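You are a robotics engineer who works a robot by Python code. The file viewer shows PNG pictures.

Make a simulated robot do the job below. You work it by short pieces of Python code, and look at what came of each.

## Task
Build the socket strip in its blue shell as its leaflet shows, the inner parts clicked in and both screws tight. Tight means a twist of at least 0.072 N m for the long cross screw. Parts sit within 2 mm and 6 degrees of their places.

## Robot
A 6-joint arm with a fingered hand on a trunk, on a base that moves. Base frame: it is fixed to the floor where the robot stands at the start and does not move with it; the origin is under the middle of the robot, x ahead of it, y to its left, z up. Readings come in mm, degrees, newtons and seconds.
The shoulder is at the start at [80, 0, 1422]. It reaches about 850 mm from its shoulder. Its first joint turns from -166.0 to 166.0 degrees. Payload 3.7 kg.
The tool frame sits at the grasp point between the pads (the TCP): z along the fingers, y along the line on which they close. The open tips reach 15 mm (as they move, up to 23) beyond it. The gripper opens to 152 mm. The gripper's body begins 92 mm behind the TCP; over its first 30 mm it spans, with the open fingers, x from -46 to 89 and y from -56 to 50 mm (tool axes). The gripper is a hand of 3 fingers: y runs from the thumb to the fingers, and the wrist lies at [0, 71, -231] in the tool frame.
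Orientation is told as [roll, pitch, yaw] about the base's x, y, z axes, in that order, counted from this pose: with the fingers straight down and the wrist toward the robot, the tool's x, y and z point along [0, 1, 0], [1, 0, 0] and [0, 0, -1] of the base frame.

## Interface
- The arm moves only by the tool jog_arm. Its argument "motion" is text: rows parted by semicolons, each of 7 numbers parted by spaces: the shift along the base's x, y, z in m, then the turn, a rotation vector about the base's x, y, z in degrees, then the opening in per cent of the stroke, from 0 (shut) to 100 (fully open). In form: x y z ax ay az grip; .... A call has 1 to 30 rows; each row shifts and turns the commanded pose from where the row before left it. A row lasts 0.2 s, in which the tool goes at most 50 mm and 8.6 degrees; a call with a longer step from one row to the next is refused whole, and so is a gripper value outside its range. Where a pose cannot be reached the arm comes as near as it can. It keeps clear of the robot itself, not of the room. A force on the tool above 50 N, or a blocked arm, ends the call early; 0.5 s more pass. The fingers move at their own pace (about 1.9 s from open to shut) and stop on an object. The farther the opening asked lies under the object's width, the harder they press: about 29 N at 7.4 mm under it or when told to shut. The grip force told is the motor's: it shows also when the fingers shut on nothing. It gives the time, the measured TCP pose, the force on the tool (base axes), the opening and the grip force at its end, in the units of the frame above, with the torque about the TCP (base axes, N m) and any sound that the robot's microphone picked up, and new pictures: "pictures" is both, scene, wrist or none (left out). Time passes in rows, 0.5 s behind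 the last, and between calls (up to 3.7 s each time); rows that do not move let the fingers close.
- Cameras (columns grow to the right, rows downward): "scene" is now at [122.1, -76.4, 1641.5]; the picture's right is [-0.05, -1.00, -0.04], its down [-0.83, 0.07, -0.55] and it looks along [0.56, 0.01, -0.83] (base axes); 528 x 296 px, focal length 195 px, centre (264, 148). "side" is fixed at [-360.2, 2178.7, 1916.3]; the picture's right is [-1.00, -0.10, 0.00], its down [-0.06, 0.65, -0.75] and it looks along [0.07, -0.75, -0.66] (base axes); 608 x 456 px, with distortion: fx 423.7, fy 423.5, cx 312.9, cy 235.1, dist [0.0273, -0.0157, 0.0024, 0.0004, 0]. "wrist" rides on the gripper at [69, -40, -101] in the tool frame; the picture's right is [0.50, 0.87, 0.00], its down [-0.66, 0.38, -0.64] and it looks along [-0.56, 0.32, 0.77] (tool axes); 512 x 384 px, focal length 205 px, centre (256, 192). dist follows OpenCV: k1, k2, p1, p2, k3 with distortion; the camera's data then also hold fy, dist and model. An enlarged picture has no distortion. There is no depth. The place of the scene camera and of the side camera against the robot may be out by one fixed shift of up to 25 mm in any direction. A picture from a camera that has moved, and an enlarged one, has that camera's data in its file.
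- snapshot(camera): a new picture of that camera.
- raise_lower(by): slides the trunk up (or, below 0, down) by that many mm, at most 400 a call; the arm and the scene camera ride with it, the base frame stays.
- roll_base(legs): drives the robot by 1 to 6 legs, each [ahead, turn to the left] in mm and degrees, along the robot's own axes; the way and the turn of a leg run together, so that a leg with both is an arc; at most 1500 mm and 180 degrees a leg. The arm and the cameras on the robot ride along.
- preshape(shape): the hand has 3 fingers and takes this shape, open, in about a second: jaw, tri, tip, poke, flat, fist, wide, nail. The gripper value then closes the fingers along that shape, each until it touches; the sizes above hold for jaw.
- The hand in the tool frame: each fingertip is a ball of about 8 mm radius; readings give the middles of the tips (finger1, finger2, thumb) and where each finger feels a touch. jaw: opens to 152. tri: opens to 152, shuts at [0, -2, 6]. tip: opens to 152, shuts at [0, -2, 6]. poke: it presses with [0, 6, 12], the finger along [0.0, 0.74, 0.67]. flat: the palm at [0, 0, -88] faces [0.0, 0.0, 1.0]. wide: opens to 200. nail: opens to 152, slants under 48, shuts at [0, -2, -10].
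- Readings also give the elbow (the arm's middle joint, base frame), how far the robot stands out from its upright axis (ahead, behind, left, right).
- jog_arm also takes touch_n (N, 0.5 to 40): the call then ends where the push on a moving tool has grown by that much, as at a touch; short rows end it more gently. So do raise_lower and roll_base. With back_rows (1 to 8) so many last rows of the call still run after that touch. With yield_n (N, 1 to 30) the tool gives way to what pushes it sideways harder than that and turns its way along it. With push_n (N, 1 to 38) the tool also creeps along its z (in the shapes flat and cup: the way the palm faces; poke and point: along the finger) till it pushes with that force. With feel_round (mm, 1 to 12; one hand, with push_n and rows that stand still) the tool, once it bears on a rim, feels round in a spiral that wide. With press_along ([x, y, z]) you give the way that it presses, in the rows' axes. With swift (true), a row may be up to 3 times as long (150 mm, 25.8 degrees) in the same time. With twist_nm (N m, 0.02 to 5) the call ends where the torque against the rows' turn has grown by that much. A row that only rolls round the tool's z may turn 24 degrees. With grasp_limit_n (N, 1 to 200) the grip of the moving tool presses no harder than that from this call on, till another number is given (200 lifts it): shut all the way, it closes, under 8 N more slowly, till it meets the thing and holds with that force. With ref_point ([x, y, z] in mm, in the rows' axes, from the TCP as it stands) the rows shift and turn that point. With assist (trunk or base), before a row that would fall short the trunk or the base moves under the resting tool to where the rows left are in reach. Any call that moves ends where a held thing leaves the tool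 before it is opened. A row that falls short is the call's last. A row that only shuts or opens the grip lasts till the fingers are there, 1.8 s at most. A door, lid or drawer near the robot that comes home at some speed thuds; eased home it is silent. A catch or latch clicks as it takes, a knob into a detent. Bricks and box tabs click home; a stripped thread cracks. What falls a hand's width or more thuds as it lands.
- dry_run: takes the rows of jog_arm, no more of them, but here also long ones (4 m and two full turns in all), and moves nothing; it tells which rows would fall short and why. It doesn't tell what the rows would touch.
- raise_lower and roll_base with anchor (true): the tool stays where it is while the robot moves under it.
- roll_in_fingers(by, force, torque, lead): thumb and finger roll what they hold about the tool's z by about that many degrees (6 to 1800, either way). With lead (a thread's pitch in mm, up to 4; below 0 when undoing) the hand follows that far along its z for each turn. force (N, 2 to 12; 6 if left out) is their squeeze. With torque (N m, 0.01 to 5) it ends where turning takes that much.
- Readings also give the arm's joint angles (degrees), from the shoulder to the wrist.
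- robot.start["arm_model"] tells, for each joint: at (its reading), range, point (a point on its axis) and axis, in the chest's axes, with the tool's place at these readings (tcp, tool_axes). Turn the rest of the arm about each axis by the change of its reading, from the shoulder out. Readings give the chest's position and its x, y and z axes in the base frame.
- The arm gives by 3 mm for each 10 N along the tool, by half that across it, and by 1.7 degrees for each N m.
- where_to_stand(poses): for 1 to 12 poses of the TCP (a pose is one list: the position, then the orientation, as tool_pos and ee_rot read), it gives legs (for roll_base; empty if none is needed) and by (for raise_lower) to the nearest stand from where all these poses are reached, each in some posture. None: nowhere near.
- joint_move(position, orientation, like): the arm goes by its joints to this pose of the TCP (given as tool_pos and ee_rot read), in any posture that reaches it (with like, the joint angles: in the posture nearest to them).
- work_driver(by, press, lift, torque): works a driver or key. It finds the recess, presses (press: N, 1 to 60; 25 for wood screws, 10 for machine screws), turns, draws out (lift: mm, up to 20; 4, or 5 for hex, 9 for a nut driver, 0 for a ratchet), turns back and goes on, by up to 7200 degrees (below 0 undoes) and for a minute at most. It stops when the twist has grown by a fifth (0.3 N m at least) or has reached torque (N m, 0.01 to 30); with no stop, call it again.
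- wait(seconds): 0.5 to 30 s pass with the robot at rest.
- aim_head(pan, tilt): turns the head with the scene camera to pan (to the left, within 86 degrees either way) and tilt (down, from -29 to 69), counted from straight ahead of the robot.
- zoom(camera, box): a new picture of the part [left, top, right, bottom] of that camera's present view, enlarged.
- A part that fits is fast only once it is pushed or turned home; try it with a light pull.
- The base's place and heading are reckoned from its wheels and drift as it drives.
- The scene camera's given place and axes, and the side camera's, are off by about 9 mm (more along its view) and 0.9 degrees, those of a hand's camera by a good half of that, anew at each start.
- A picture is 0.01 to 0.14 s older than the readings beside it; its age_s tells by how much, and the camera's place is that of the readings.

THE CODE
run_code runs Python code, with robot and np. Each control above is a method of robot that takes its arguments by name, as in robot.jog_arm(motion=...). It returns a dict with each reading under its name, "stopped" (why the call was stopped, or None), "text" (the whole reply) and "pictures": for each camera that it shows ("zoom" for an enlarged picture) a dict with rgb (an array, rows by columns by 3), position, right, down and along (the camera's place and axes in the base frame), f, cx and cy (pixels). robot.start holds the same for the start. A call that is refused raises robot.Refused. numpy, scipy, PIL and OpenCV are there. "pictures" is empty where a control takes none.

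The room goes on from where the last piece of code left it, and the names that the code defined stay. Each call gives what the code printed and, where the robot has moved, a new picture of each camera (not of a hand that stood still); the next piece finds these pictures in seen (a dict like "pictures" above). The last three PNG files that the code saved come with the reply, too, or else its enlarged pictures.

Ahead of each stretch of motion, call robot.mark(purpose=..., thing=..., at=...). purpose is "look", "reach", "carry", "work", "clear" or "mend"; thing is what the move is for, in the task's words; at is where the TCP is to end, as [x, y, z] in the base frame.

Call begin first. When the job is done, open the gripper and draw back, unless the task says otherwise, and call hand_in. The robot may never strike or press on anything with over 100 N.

Request:
begin()

```text
The code runs in /workdir/runs/start0.
time_s: 0.0
tool_pos: [367.9, -496.3, 1032.1]
ee_rot: [3.3, 1.7, 3.1]
force: [0.3, 0.8, -0.2]
ft_torque: [-0.03, 0.0, 0.01]
grip_width: 151.9
grip_force: 0.0
shape: jaw
fingertips: [[72.5, 42.9, 6.4], [-73.0, 42.6, 6.4], [0.0, -83.8, 6.1]]
joint angles: [50.9, 61.5, 0.0, 33.3, -36.9, -117.7, -65.1]
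elbow: [281.9, -249.2, 1291.8]
trunk travel left (down, up): [-782.0, 58.0]
robot x, y, heading: [-0.5, 3.7, -0.1]
stands out: [507.0, 268.0, 304.0, 580.0]
chest position: [1.0, -61.8, 1425.1]
chest axes: [[1.0, 0.0001, -0.0002], [-0.0001, 0.999, 0.0438], [0.0002, -0.0438, 0.999]]
head pan, tilt: [-2.8, 56.2]
at 0 s; pictures: scene, wrist, side
```

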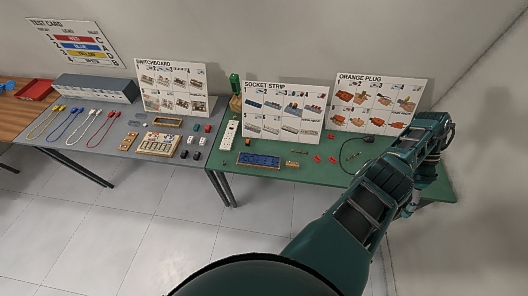

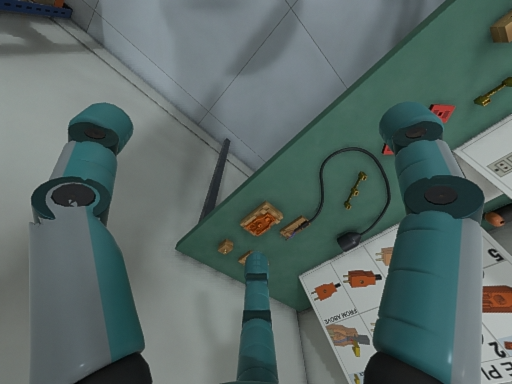

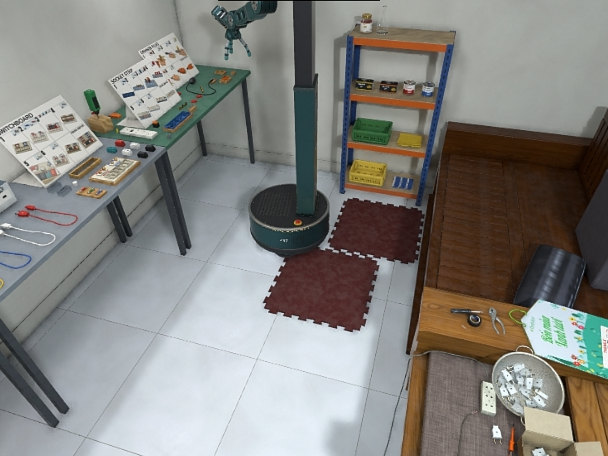

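```python
import numpy as np, cv2
from PIL import Image
print(robot.start.keys())
print(robot.start['arm_model'])
for k,v in robot.start['pictures'].items():
    print(k,{a:b for a,b in v.items() if a!='rgb'})
def zm(cam,box,name=None):
    r=robot.zoom(camera=cam,box=box)
    p=r['pictures']['zoom']
    if name: Image.fromarray(p['rgb']).save(name)
    return p
p=zm('scene',[235,75,335,150],'a.png'); print(p['rgb'].shape)
p=zm('scene',[210,115,310,185],'b.png')
p=zm('scene',[280,120,380,185],'c.png')
```

```text
dict_keys(['stopped', 'text', 'time_s', 'tool_pos', 'ee_rot', 'force', 'ft_torque', 'grip_width', 'grip_force', 'shape', 'fingertips', 'joint angles', 'elbow', 'trunk travel left (down, up)', 'robot x, y, heading', 'stands out', 'chest position', 'chest axes', 'head pan, tilt', 'pictures', 'arm_model'])
{'at': [50.91, 61.54, 0.0, 33.34, -36.89, -117.65, -65.13], 'range': [[-164.0, 164.0], [-66.0, 124.0], [0.0, 0.0], [2.0, 147.0], [-164.0, 164.0], [-115.0, 55.0], [-172.0, 172.0]], 'point': [[79.7, 66.4, 91.9], [79.7, 62.1, -6.3], [136.4, -9.8, -52.0], [279.5, -189.3, -127.1], [334.0, -257.5, -152.0], [445.8, -394.3, -130.8], [399.1, -398.2, -182.9]], 'axis': [[0.0002, -0.0438, -0.999], [-0.7761, -0.63, 0.0275], [0.0, 0.0, 0.0], [-0.7761, -0.63, 0.0275], [0.6283, -0.7688, 0.119], [-0.653, -0.438, 0.6178], [-0.6662, -0.0558, -0.7437]], 'slides': [False, False, False, False, False, False, False], 'tcp': [367.8, -404.8, -358.8], 'tool_axes': [[-0.0521, 0.9982, -0.0282], [0.9981, 0.0512, -0.0336], [-0.0321, -0.0299, -0.999]]}
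scene {'position': array([ 122.1,  -76.4, 1641.5]), 'right': array([-0.0496, -0.9978, -0.0438]), 'down': array([-0.8304,  0.0656, -0.5534]), 'along': array([ 0.555 ,  0.0089, -0.8318]), 'f': 195.1, 'cx': 264.0, 'cy': 148.0, 'age_s': 0.028}
wrist {'position': array([ 326.6, -436.6, 1138.7]), 'right': array([0.8388, 0.5445, 0.0041]), 'down': array([ 0.4368, -0.6773,  0.5921]), 'along': array([ 0.3252, -0.4948, -0.8059]), 'f': 205.0, 'cx': 256.0, 'cy': 192.0, 'age_s': 0.018}
side {'position': array([-360.2, 2178.7, 1916.3]), 'right': array([-0.9952, -0.0975,  0.    ]), 'down': array([-0.064 ,  0.6539, -0.7539]), 'along': array([ 0.0735, -0.7503, -0.657 ]), 'f': 423.7, 'cx': 312.9, 'cy': 235.1, 'fy': 423.5, 'dist': array([ 0.0273, -0.0157,  0.0024,  0.0004,  0.    ]), 'model': 'radial', 'age_s': 0.014}
(296, 528, 3)
at 0 s; pictures: a.png, b.png, c.png
```

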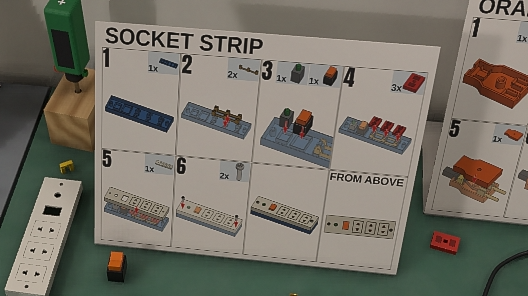

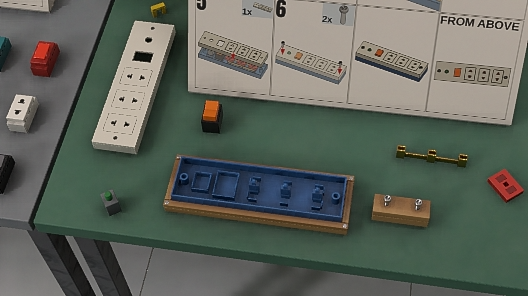

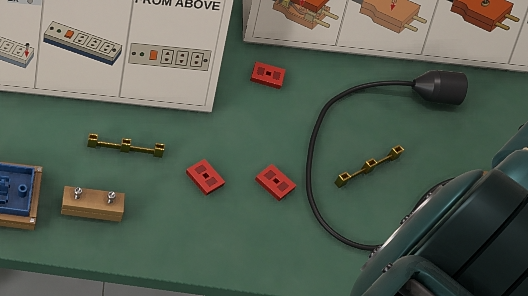

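```python
def zs(cam,box,scale=2):
    p=zm(cam,box)
    return cv2.resize(p['rgb'],None,fx=scale,fy=scale,interpolation=cv2.INTER_CUBIC)
Image.fromarray(zs('scene',[240,84,290,113])).save('a.png')
Image.fromarray(zs('scene',[280,86,330,115])).save('b.png')
Image.fromarray(zs('scene',[240,110,290,139])).save('c.png')
```

```text
at 0 s; pictures: a.png, b.png, c.png
```

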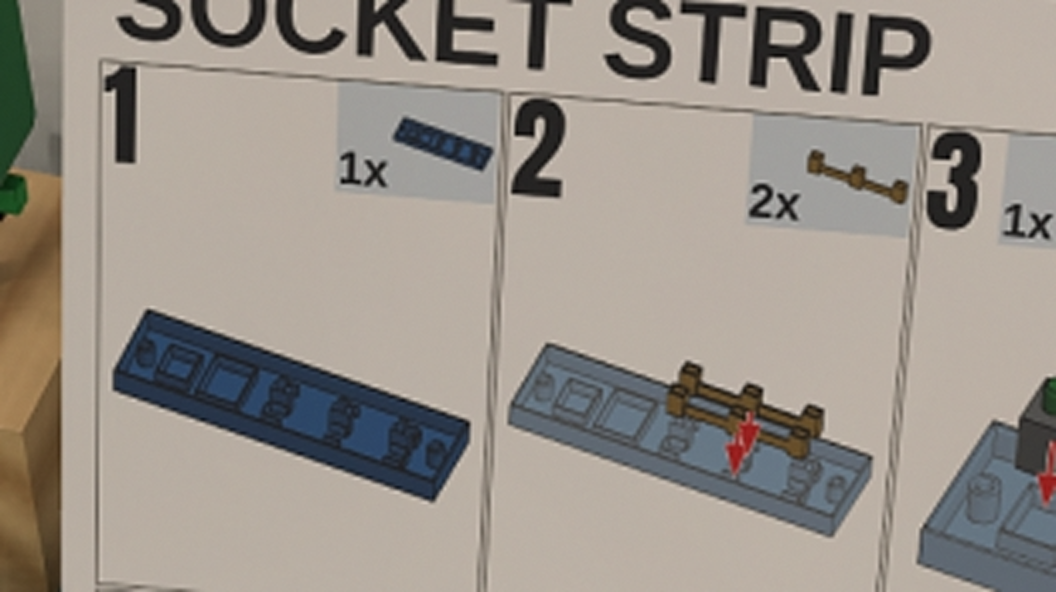

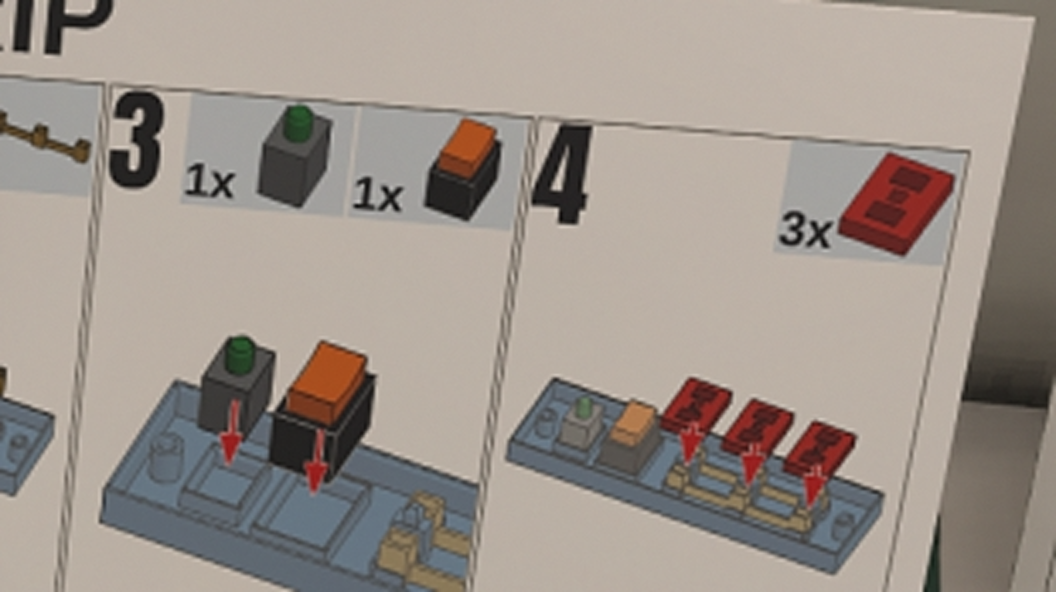

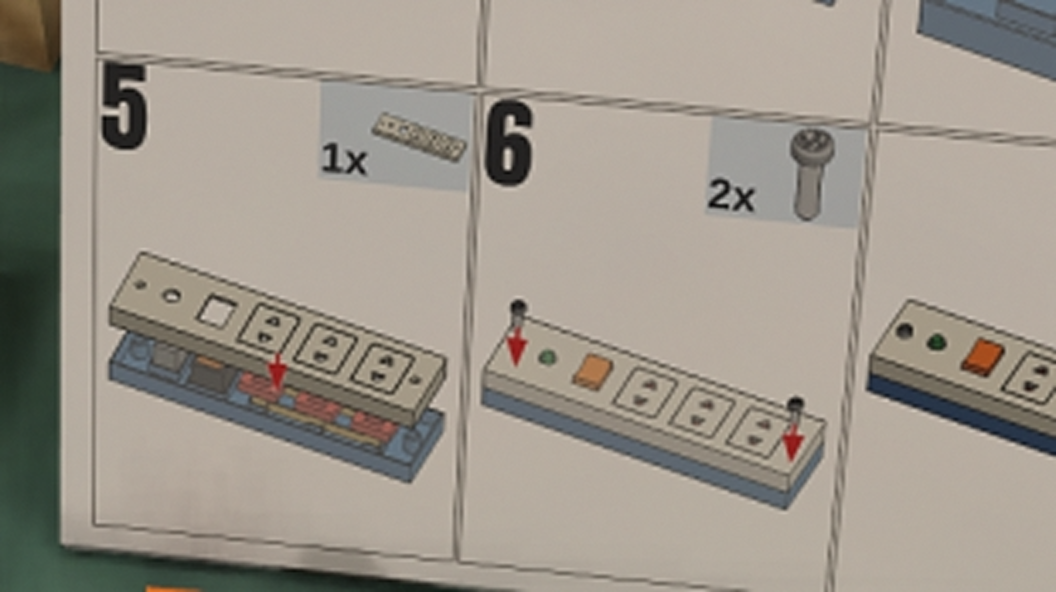

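```python
Image.fromarray(zs('scene',[280,114,330,143])).save('a.png')
Image.fromarray(zs('scene',[232,146,302,178])).save('b.png')
Image.fromarray(zs('side',[70,70,230,160])).save('c.png')
```

```text
at 0 s; pictures: a.png, b.png, c.png
```

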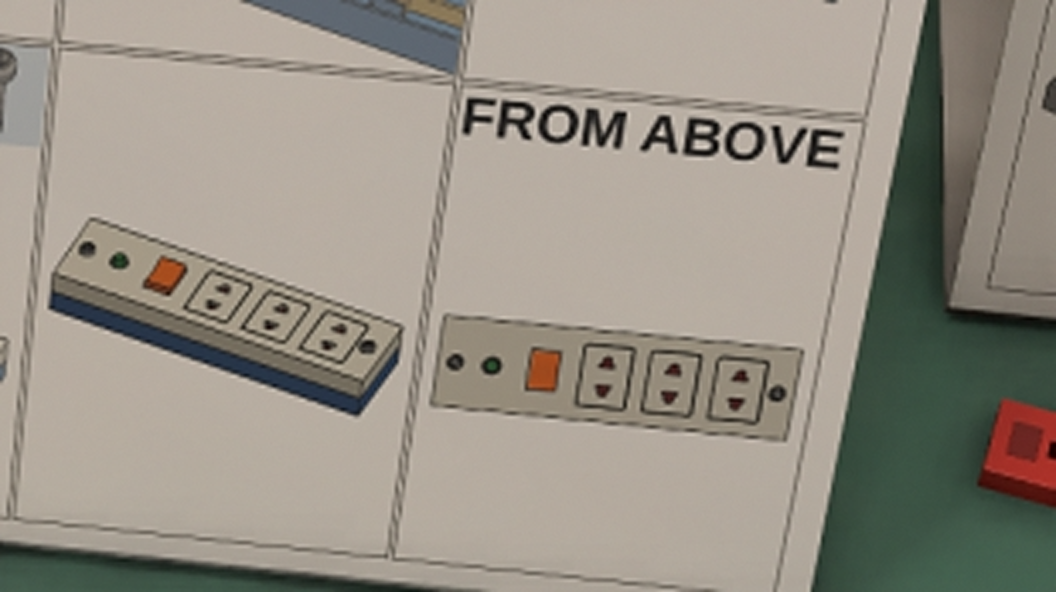

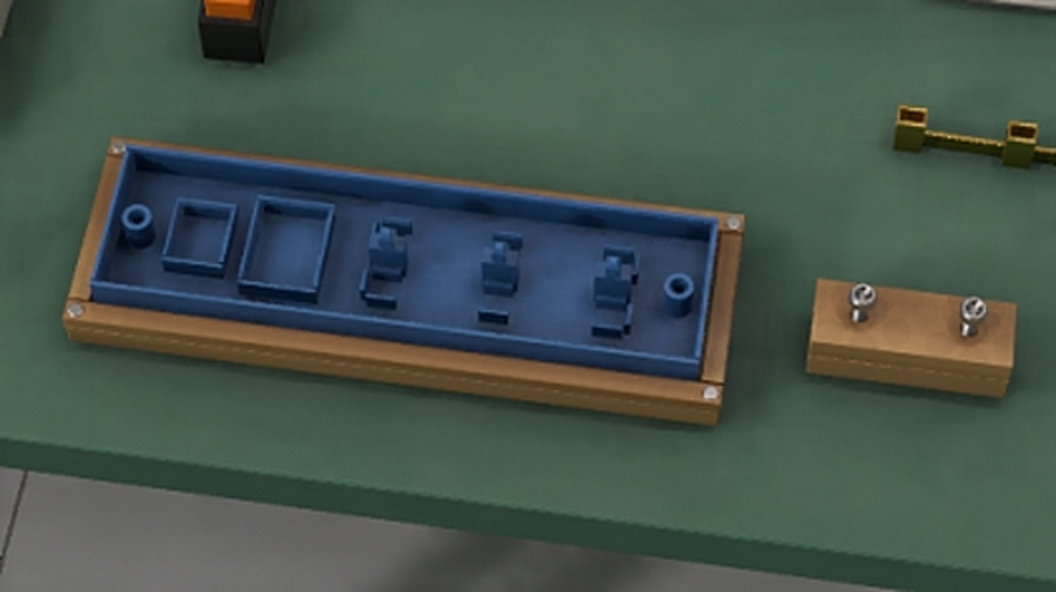

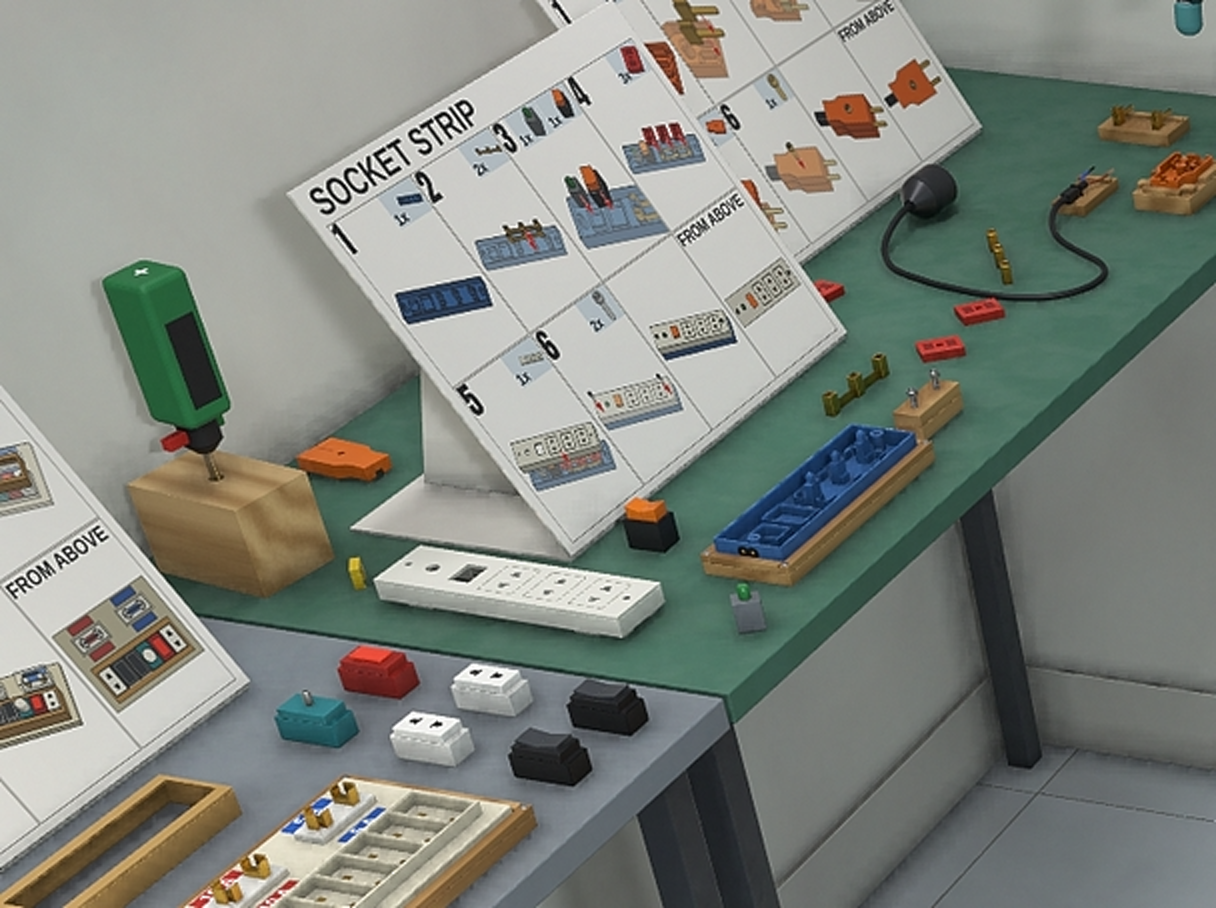

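```python
Image.fromarray(zs('side',[76,84,136,144])).save('a.png')
Image.fromarray(zs('side',[120,100,210,160])).save('b.png')
Image.fromarray(zs('scene',[195,66,275,126],2)).save('c.png')
```

```text
at 0 s; pictures: a.png, b.png, c.png
```

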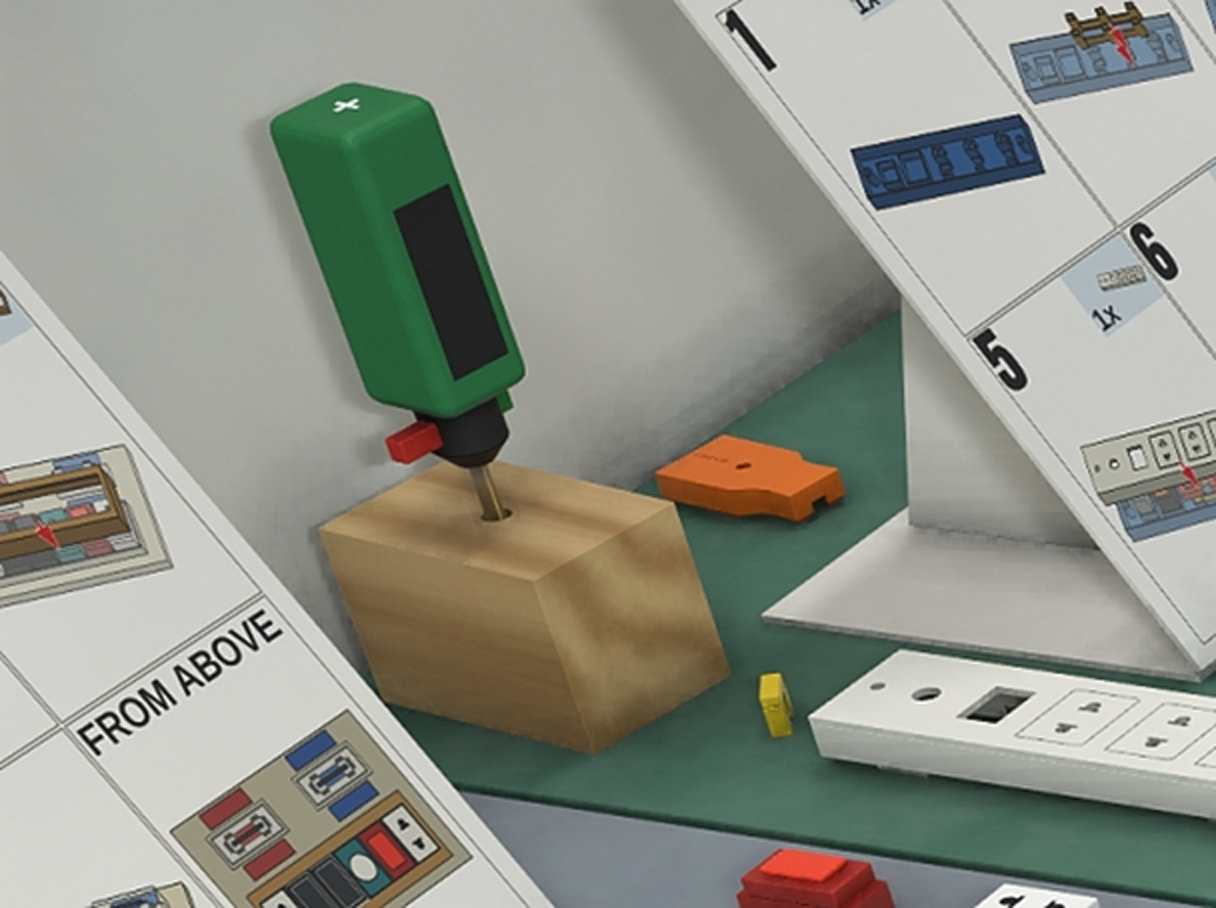

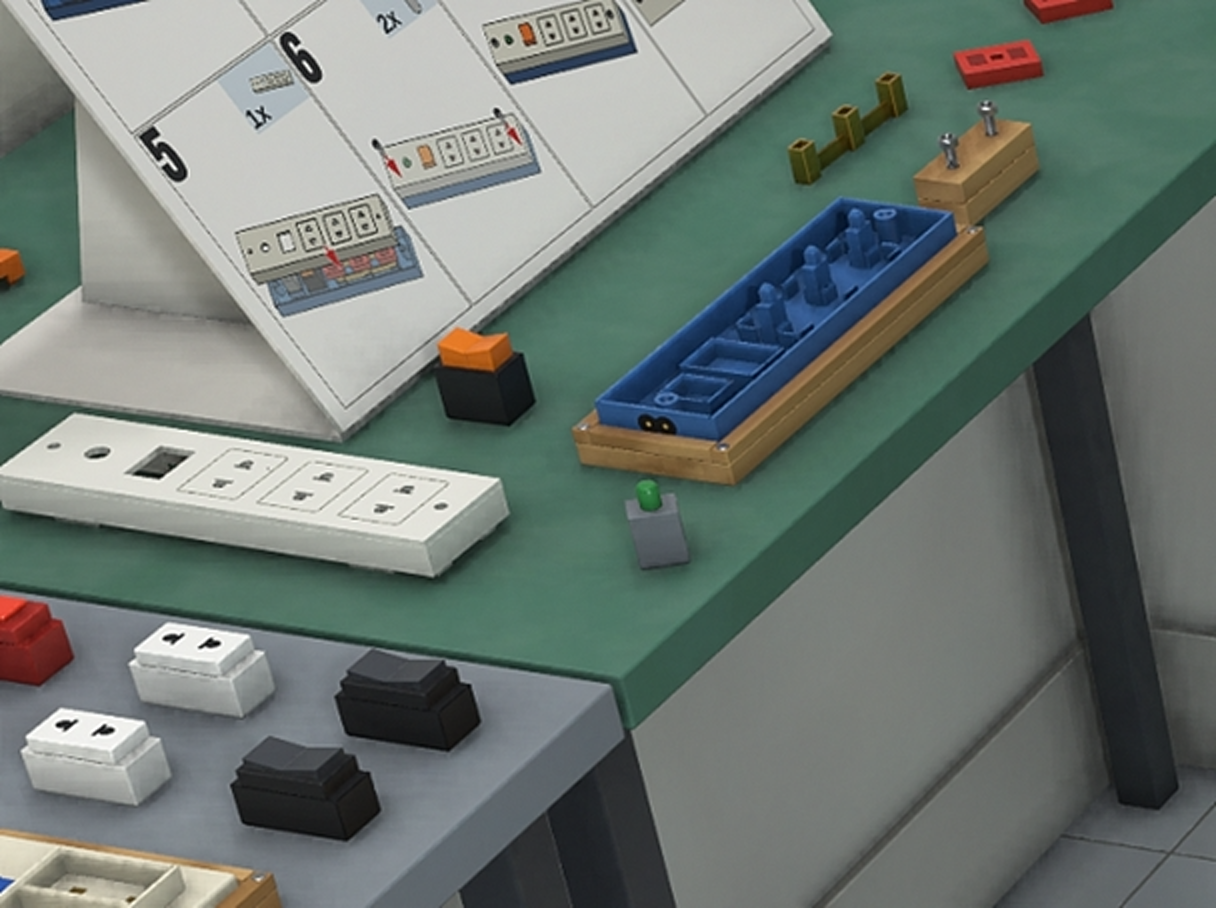

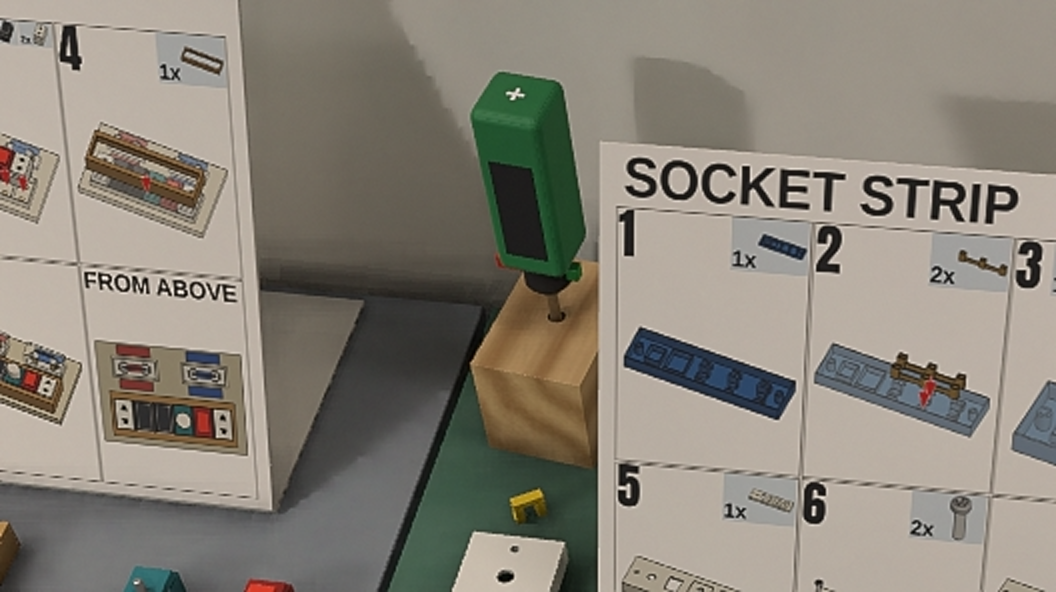

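```python
def ray(p,u,v):
    d=p['along']+p['right']*(u-p['cx'])/p['f']+p['down']*(v-p['cy'])/p.get('fy',p['f'])
    return np.array(p['position'],float), d/np.linalg.norm(d)
def tri(rays):
    A=np.zeros((3,3));b=np.zeros(3)
    for o,d in rays:
        M=np.eye(3)-np.outer(d,d);A+=M;b+=M@o
    X=np.linalg.solve(A,b)
    return X,[round(float(np.linalg.norm(np.cross(X-o,d))),1) for o,d in rays]
def onz(p,u,v,z):
    o,d=ray(p,u,v); return o+d*(z-o[2])/d[2]
def proj(p,X):
    X=np.asarray(X,float)-p['position']; z=X@p['along']
    return np.stack([p['cx']+p['f']*(X@p['right'])/z, p['cy']+p.get('fy',p['f'])*(X@p['down'])/z],-1)
np.set_printoptions(precision=2,suppress=True,linewidth=150)
A=zm('scene',[232,146,302,178]); B=zm('side',[120,100,210,160])
print({a:b for a,b in A.items() if a!='rgb'},A['rgb'].shape)
print({a:b for a,b in B.items() if a!='rgb'},B['rgb'].shape)
h=lambda u:(u+0.5)/2-0.5
pairs={'nail FL':((75,311),(723,447)),'nail BL':((118,148),(583,428)),'nail FR':((711,393),(973,231)),
'bossL':((136,217),(665,398)),'bossR':((679,286),(884,213)),'screw1':((862,295),(948,138)),'screw2':((974,309),(987,106)),'rail1a':((912,114),(801,146)),'rail1b':((1021,130),(846,111))}
for k,(a,b) in pairs.items():
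    print(k,tri([ray(A,h(a[0]),h(a[1])),ray(B,h(b[0]),h(b[1]))]))
```

```text
{'position': array([ 122.1,  -76.4, 1641.5]), 'right': array([-0.05, -1.  , -0.04]), 'down': array([-0.83,  0.07, -0.55]), 'along': array([ 0.56,  0.01, -0.83]), 'f': 1471.9, 'cx': 241.4, 'cy': 42.4, 'age_s': 0.028} (296, 528, 3)
{'position': array([-360.2, 2178.7, 1916.3]), 'right': array([-1. , -0.1,  0. ]), 'down': array([-0.06,  0.65, -0.75]), 'along': array([ 0.07, -0.75, -0.66]), 'f': 2881.8, 'cx': 1306.3, 'cy': 941.5, 'age_s': 0.014} (454, 608, 3)
nail FL (array([622.31,  75.1 , 791.74]), [11.0, 11.0])
nail BL (array([687.41,  62.16, 789.95]), [11.1, 11.1])
nail FR (array([ 579.65, -133.3 ,  791.1 ]), [13.8, 13.8])
bossL (array([652.29,  53.81, 801.14]), [11.4, 11.4])
bossR (array([ 615.35, -125.9 ,  800.64]), [14.1, 14.1])
screw1 (array([ 602.99, -184.11,  809.66]), [14.6, 14.6])
screw2 (array([ 595.89, -219.37,  809.26]), [15.1, 15.1])
rail1a (array([ 684.99, -213.  ,  788.52]), [14.6, 14.6])
rail1b (array([ 675.48, -249.08,  789.48]), [15.1, 15.1])
at 0 s; pictures: 014_zoom.png, 015_zoom.png
```

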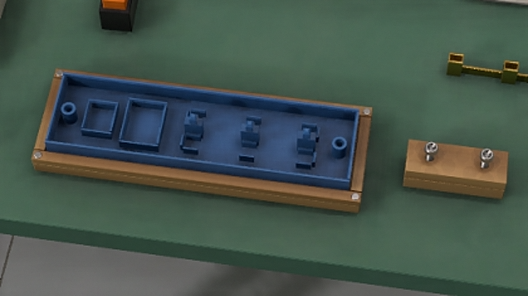

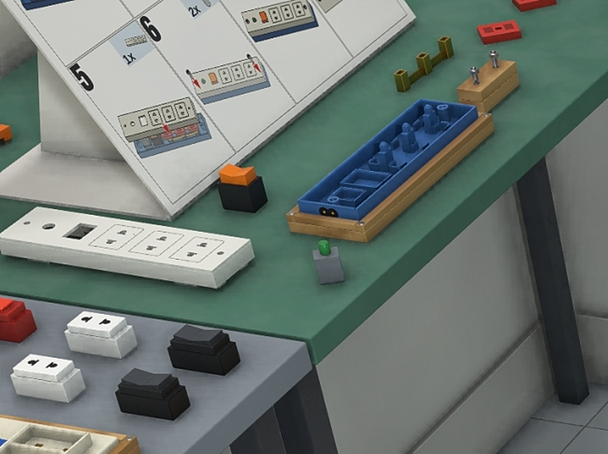

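```python
W1=zm('wrist',[384,0,512,160],'a.png')
W2=zm('wrist',[300,120,420,260],'b.png')
S1=zm('scene',[280,120,380,185],'c.png')
print({a:b for a,b in W1.items() if a!='rgb'},W1['rgb'].shape)
```

```text
{'position': array([ 326.6, -436.6, 1138.7]), 'right': array([0.84, 0.54, 0.  ]), 'down': array([ 0.44, -0.68,  0.59]), 'along': array([ 0.33, -0.49, -0.81]), 'f': 491.9, 'cx': -102.4, 'cy': 460.8, 'age_s': 0.018} (384, 512, 3)
at 0 s; pictures: a.png, b.png, c.png
```

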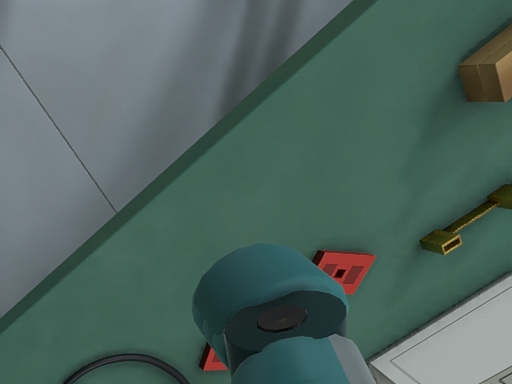

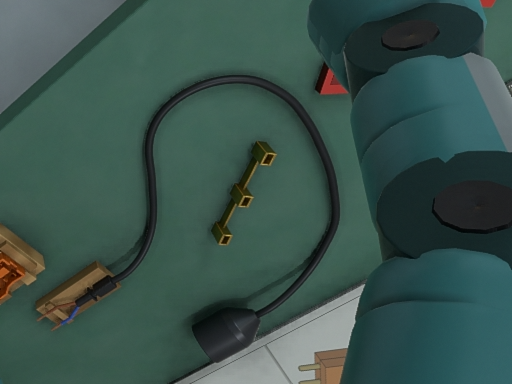

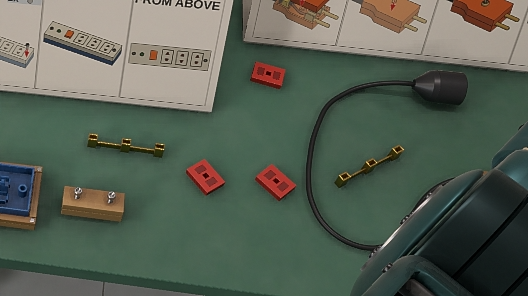

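```python
for k,(a,b,W) in {'r2a':((343,177),(268,158),W2),'r2b':((370,163),(245,200),W2),'r2c':((398,149),(225,239),W2),'r1c':((160,146),(451,243),W1),'sh1':((206,175),(341,273),W1)}.items():
    print(k,tri([ray(S1,*a),ray(W,*b)]))
S2=zm('scene',[210,115,310,185])
S3=zm('scene',[195,66,275,126])
zt=765
print('table z',zt)
for k,(p,u,v,z) in {'r1a':(S1,93,137,15),'r1c':(S1,160,146,15),'r2a':(S1,343,177,15),'r2c':(S1,398,149,15),'sh1':(S1,206,175,6),'sh2':(S1,275,180,6),'sh3':(S1,268,73,6),
 'leafBR':(S1,213,111,0),'leafBL':(S2,189,92,0),'switch':(S2,212,110,28),'lamp':(S2,109,195,30),'covNL':(S2,93,142,15),'covNR':(S2,137,146,15),'covFL':(S2,134,21,15),'covFR':(S2,175,23,15),
 'edgeL':(S2,34,224,0),'edgeR':(S2,520,272,0),'bossL':(S2,184,177,28),'bossR':(S2,337,196,28),'s1':(S2,387,199,36),'s2':(S2,418,203,36)}.items():
    print(k,onz(p,u,v,zt+z))
D=zm('side',[76,84,136,144])
for k,(a,b) in {'drvtop':((515,94),(346,104)),'hole':((556,316),(496,514)),'leafTL':((600,142),None)}.items():
    if b: print(k,tri([ray(S3,h(a[0]),h(a[1])),ray(D,h(b[0]),h(b[1]))]))
Bz=zm('side',[70,70,230,160])
print('leafTL',tri([ray(S3,h(600),h(142)),ray(Bz,h(287),h(192))]))
print('leafBL',tri([ray(S2,189,92),ray(Bz,h(576),h(556))]))
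```

```text
r2a (array([ 602.98, -487.26,  800.42]), [18.2, 18.2])
r2b (array([ 609.23, -516.03,  812.39]), [17.7, 17.7])
r2c (array([ 611.67, -541.77,  829.33]), [16.7, 16.7])
r1c (array([ 664.52, -295.32,  786.97]), [14.0, 14.0])
sh1 (array([ 629.74, -342.64,  777.22]), [15.2, 15.2])
table z 765
r1a [ 672.09 -215.13  780.  ]
r1c [ 654.08 -288.99  780.  ]
r2a [ 598.68 -480.78  780.  ]
r2c [ 629.74 -551.1   780.  ]
sh1 [ 617.55 -335.56  771.  ]
sh2 [ 605.45 -409.93  771.  ]
sh3 [ 752.78 -437.46  771.  ]
leafBR [ 707.07 -362.94  765.  ]
leafBL [792.74  51.77 765.  ]
switch [740.17  17.94 793.  ]
lamp [623.64 141.35 795.  ]
covNL [711.89 170.83 780.  ]
covNR [701.38 114.34 780.  ]
covFL [912.52 128.56 780.  ]
covFR [903.64  70.67 780.  ]
edgeL [607.53 238.2  765.  ]
edgeR [ 504.56 -329.68  765.  ]
bossL [643.15  52.16 793.  ]
bossR [ 603.16 -129.34  793.  ]
s1 [ 590.32 -186.26  801.  ]
s2 [ 582.4  -221.16  801.  ]
drvtop (array([1050.69,   72.09,  992.22]), [8.8, 8.8])
hole (array([1046.41,   73.68,  837.71]), [9.5, 9.5])
leafTL (array([ 954.93,   18.93, 1030.72]), [10.1, 10.1])
leafBL (array([796.01,  51.9 , 777.52]), [10.3, 10.3])
at 0 s; pictures: 020_zoom.png, 021_zoom.png, 022_zoom.png
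```

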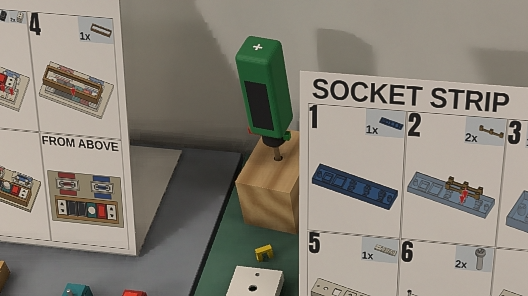

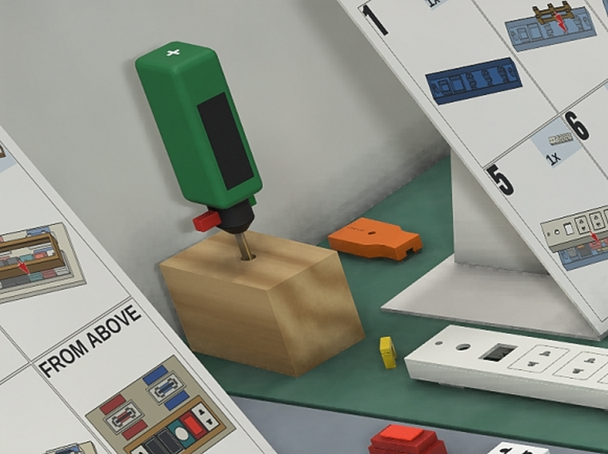

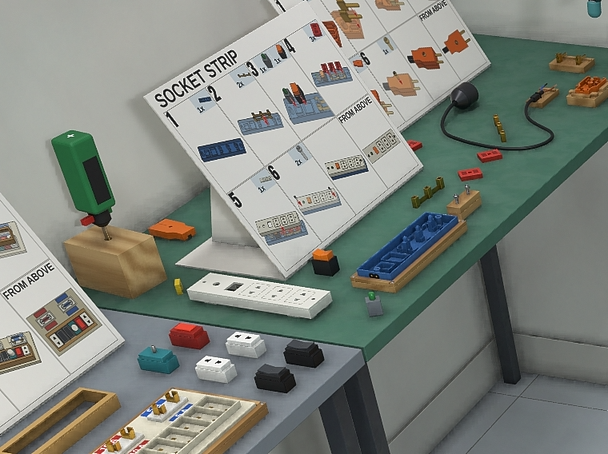

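```python
from scipy.spatial.transform import Rotation as Rot
from scipy.optimize import least_squares
AM=robot.start['arm_model']
C0=np.array(robot.start['chest position']); CA=np.array(robot.start['chest axes'])  # rows = axes
R0=np.array([[0,1,0],[1,0,0],[0,0,-1]],float).T  # columns = tool axes
def Rtool(rpy): return Rot.from_euler('xyz',rpy,degrees=True).as_matrix()@R0
def rpy_of(R): return Rot.from_matrix(R@R0.T).as_euler('xyz',degrees=True)
P_=np.array(AM['point'])@CA+C0; AX=np.array(AM['axis'])@CA; Q0=np.array(AM['at'])
T0=np.array(AM['tcp'])@CA+C0; TR0=(np.array(AM['tool_axes'])@CA).T
print(P_,AX,T0,TR0,Rtool(robot.start['ee_rot']))
def fk(q,pts=False):
    R=np.eye(3);t=np.zeros(3);out=[]
    for i in range(7):
        out.append(R@P_[i]+t)
        if i==2: continue
        a=AX[i]/np.linalg.norm(AX[i])
        Ri=Rot.from_rotvec(a*np.radians(q[i]-Q0[i])).as_matrix()
        ti=P_[i]-Ri@P_[i]
        t=R@ti+t;R=R@Ri
    if pts: return np.array(out+[R@T0+t])
    return R@T0+t,R@TR0
print(fk([0,0,0,0,0,0,0],True),fk([0,0,0,0,0,0,0])[1])
wp=robot.start['pictures']['wrist']
Rt=Rtool(robot.start['ee_rot'])
print(Rt.T@(wp['position']-np.array(robot.start['tool_pos'])),Rt.T@wp['right'],Rt.T@wp['down'],Rt.T@wp['along'])
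```

```text
[[  80.71    0.52 1519.8 ]
 [  80.69    0.52 1421.51]
 [ 137.39  -69.3  1372.7 ]
 [ 280.49 -245.32 1289.78]
 [ 335.   -312.35 1261.91]
 [ 446.81 -449.93 1277.07]
 [ 400.1  -451.55 1224.86]] [[ 0.    0.   -1.  ]
 [-0.78 -0.63  0.  ]
 [ 0.    0.    0.  ]
 [-0.78 -0.63  0.  ]
 [ 0.63 -0.77  0.09]
 [-0.65 -0.46  0.6 ]
 [-0.67 -0.02 -0.75]] [ 368.77 -450.44 1048.86] [[-0.05  1.   -0.03]
 [ 1.    0.05  0.01]
 [ 0.02 -0.03 -1.  ]] [[-0.05  1.   -0.03]
 [ 1.    0.05  0.06]
 [ 0.06 -0.03 -1.  ]]
[[  80.71    0.52 1519.8 ]
 [  80.7     0.5  1421.51]
 [  80.64    0.47 1319.18]
 [ 115.85    0.52 1080.23]
 [  80.73    0.53  996.52]
 [  80.75    0.51  818.58]
 [  80.72    0.49  748.51]
 [ 174.78    0.49  596.47]] [[-0.    0.77  0.64]
 [ 1.    0.    0.  ]
 [-0.    0.64 -0.77]]
[  67.81  -41.16 -101.69] [ 0.5   0.87 -0.  ] [-0.66  0.38 -0.64] [-0.56  0.32  0.77]
at 0 s; pictures: none, as the robot has not moved
```

```python
Image.fromarray(zs('side',[220,160,400,295])).save('a.png')
Image.fromarray(zs('side',[130,0,400,300])).save('b.png')
sp=robot.start['pictures']['side']
for nm,uv in {'mat1':(283,258),'mat1b':(333,252),'mat2':(327,244),'mat2b':(346,198),'legL':(186,252),'legR':(252,163),'basec':(289,228)}.items():
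    print(nm,onz(sp,*uv,0))
```

```text
mat1 [ 25.03 234.13   0.  ]
mat1b [-294.    145.97    0.  ]
mat2 [-249.02   71.7     0.  ]
mat2b [-355.79 -464.76    0.  ]
legL [668.99 240.31   0.  ]
legR [ 464.24 -893.8     0.  ]
basec [ 28.53 -68.9    0.  ]
at 0 s; pictures: a.png, b.png
```

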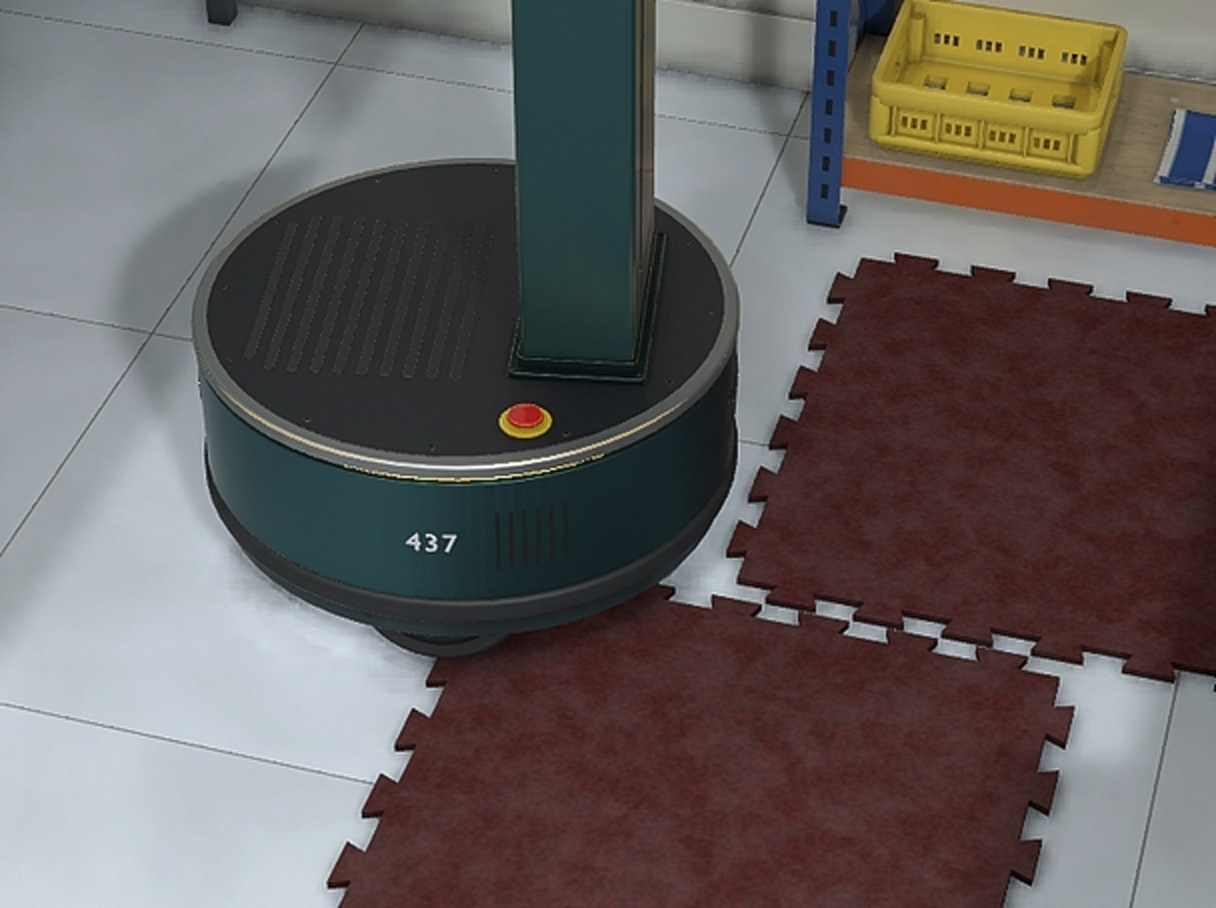

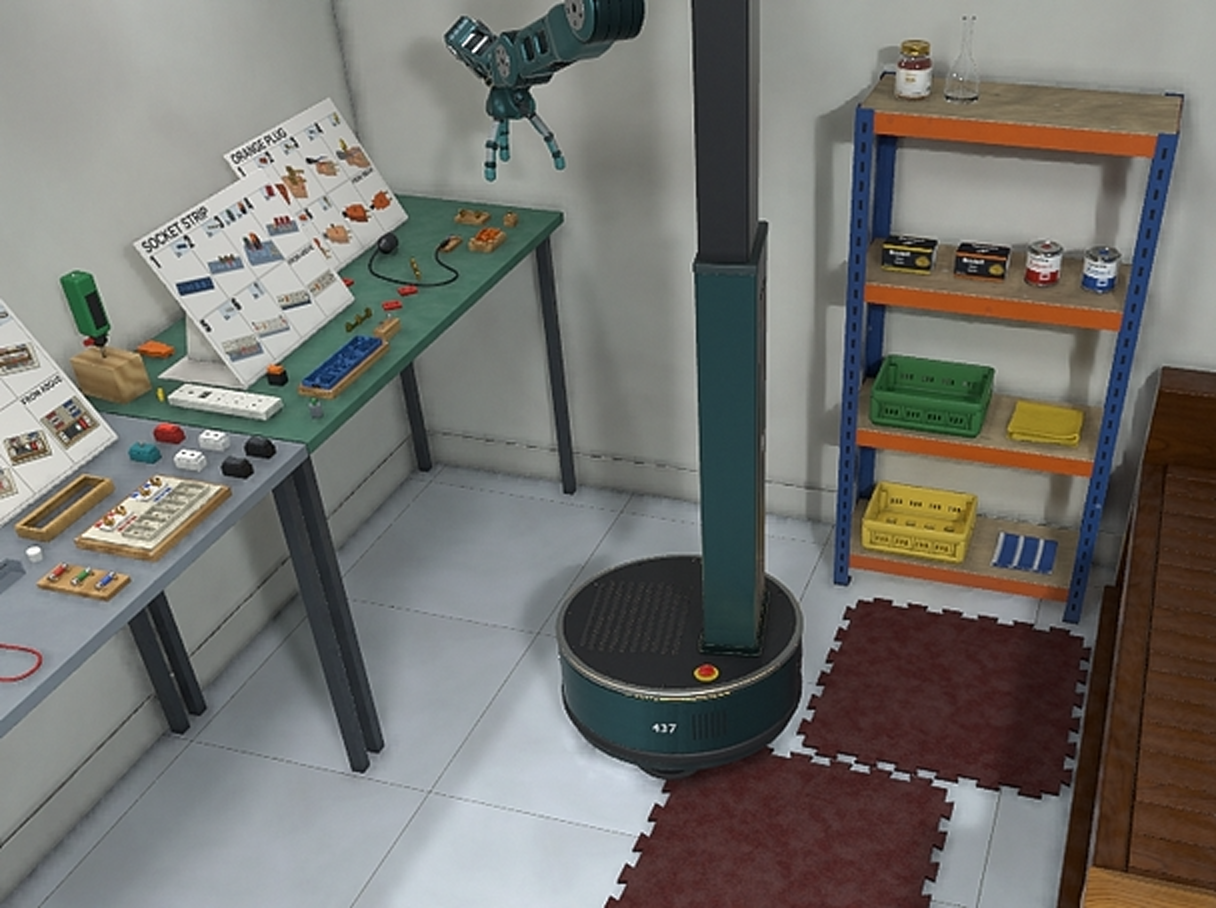

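```python
LIM=np.array(AM['range']); IDX=[0,1,3,4,5,6]
def ik(pos,R,q0,stand=(0,0,0),dz=0):
    Rb=Rot.from_euler('z',stand[2],degrees=True).as_matrix()
    p=Rb.T@(np.array(pos,float)-[stand[0],stand[1],dz]); Rr=Rb.T@R
    def f(x):
        q=np.zeros(7);q[IDX]=x
        t,Rq=fk(q)
        return np.r_[t-p,200*Rot.from_matrix(Rq@Rr.T).as_rotvec()]
    x0=np.clip(np.array(q0,float)[IDX],LIM[IDX,0]+.01,LIM[IDX,1]-.01)
    s=least_squares(f,x0,bounds=(LIM[IDX,0],LIM[IDX,1]),max_nfev=60)
    q=np.zeros(7);q[IDX]=s.x
    return q,np.linalg.norm(s.fun)
poses={'rail1':([663,-252,780],166),'rail2':([614,-516,780],204),'shellM':([615,-70,800],168),'shellL':([640,30,800],168),'shellMr':([615,-70,800],-12),
'lamp':([623,141,785],190),'switch':([740,18,785],168),'sh1':([617,-335,775],120),'sh1b':([617,-335,775],210),'sh3':([753,-437,775],158),'sh3b':([753,-437,775],68),'cover':([807,121,778],78),'shell78':([615,-70,800],78),'shell258':([615,-70,800],258),
'drv':([1050,72,930],168),'drvup':([1050,72,1020],168),'screw':([585,-221,960],168),'bossL':([643,52,960],168)}
def seed(pos,yaw,stand):
    a=np.degrees(np.arctan2(pos[1]-stand[1],pos[0]-stand[0]))-stand[2]
    return [-a,10,0,70,0,-40,0]
for stand,dz in [((340,-90,-10),-100),((380,-60,-10),-100),((380,-60,-10),-50)]:
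    print(stand,dz)
    for k,(p,y) in poses.items():
        best=None
        for q5,q7 in [(0,0),(60,-60),(-60,60),(0,160),(0,-160),(60,60),(-60,-60)]:
            s=seed(p,y,stand);s[4]=q5;s[6]=q7
            q,e=ik(p,Rtool([0,0,y]),s,stand,dz)
            if best is None or e<best[1]-0.5: best=(q,e)
            if e<0.5: break
        print('  ',k,best[0].round(0),round(best[1],1))
```

```text
(340, -90, -10) -100
   rail1 [ 27. -13.   0. 117.  16. -67. 156.] 0.0
   rail2 [ 64.  29.   0.  62.  40. -96.  85.] 0.0
   shellM [ -31.  -28.    0.  131.  -22.  -70. -146.] 0.0
   shellL [ -54.  -14.    0.  122.  -33.  -84. -127.] 0.0
   shellMr [ -21.  -22.    0.  122.   14. -115.   30.] 85.4
   lamp [ -70.   -5.    0.  110.  -30.  -79. -131.] 0.0
   switch [ -38.   -2.    0.  107.  -26.  -75. -140.] 0.0
   sh1 [  36.  -10.    0.  114.  -10.  -64. -165.] 0.0
   sh1b [  53.    0.    0.  103.   41. -102.   96.] 0.0
   sh3 [ 39.  19.   0.  78.  19. -61. 149.] 0.0
   sh3b [  27.   27.    0.   65.  -39.  -82. -102.] 0.0
   cover [ -46.   39.    0.   42.  -27. -111.  -45.] 0.0
   shell78 [ -30.  -16.    0.  122.  -36. -115.  -73.] 36.1
   shell258 [   1.  -19.    0.  126.   41. -103.  102.] 0.0
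   drv [ -29.   69.    0.   14.  -26.  -48. -138.] 4.9
   drvup [ -29.   68.    0.   35.  -21.  -68. -148.] 0.0
   screw [  40.   -3.    0.  147.   29. -115.  162.] 45.7
   bossL [ -58.    2.    0.  144.  -39. -115. -147.] 11.8
(380, -60, -10) -100
   rail1 [ 40. -15.   0. 118.  24. -71. 143.] 0.0
   rail2 [ 69.  34.   0.  53.  39. -96.  78.] 0.0
   shellM [ -22.  -37.    0.  135.  -17.  -62. -153.] 0.0
   shellL [ -57.  -23.    0.  128.  -34.  -84. -124.] 0.0
   shellMr [ -14.  -30.    0.  127.    9. -115.   20.] 82.2
   lamp [ -75.  -12.    0.  118.  -32.  -81. -127.] 0.0
   switch [ -37.  -10.    0.  116.  -25.  -74. -141.] 0.0
   sh1 [  45.  -11.    0.  114.   -7.  -63. -172.] 12.1
   sh1b [  62.    2.    0.  100.   41. -107.   89.] 0.0
   sh3 [ 46.  19.   0.  78.  24. -64. 142.] 0.0
   sh3b [  33.   25.    0.   69.  -38.  -79. -108.] 0.0
   cover [ -45.   29.    0.   59.  -29. -115.  -50.] 20.4
   shell78 [ -27.  -23.    0.  128.  -37. -115.  -75.] 24.5
   shell258 [  15.  -24.    0.  129.   42. -110.   90.] 0.0
   drv [ -27.   50.    0.   55.  -19.  -70. -150.] 0.0
   drvup [ -27.   55.    0.   64.  -18.  -83. -155.] 0.0
   screw [  60.   -6.    0.  147.   41. -115.  149.] 45.1
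   bossL [ -62.   -4.    0.  147.  -42. -115. -145.] 28.2
(380, -60, -10) -50
   rail1 [ 40. -15.   0. 108.  26. -61. 138.] 0.0
   rail2 [ 69.  40.   0.  31.  39. -83.  67.] 0.0
   shellM [ -22.  -36.    0.  124.  -19.  -52. -149.] 0.0
   shellL [ -57.  -23.    0.  118.  -35.  -74. -118.] 0.0
   shellMr [ -11.  -24.    0.  114.    8. -115.   16.] 59.1
   lamp [ -75.  -13.    0.  107.  -34.  -72. -121.] 0.0
   switch [ -37.  -10.    0.  105.  -27.  -64. -136.] 0.0
   sh1 [  46.  -11.    0.  103.   -7.  -52. -172.] 9.6
   sh1b [ 62.   2.   0.  90.  40. -99.  82.] 0.0
   sh3 [ 46.  20.   0.  65.  27. -53. 136.] 0.0
   sh3b [  33.   27.    0.   54.  -40.  -69. -100.] 0.0
   cover [ -46.   29.    0.   50.  -27. -109.  -44.] 0.0
   shell78 [ -32.  -20.    0.  116.  -36. -115.  -66.] 4.1
   shell258 [  15.  -24.    0.  119.   40. -102.   83.] 0.0
   drv [ -27.   49.    0.   45.  -21.  -60. -146.] 0.0
   drvup [ -27.   52.    0.   60.  -19.  -76. -152.] 0.0
   screw [  59.  -15.    0.  147.   35. -106.  141.] 15.9
   bossL [ -61.  -11.    0.  146.  -37. -110. -138.] 0.0
at 0 s; pictures: none, as the robot has not moved
```

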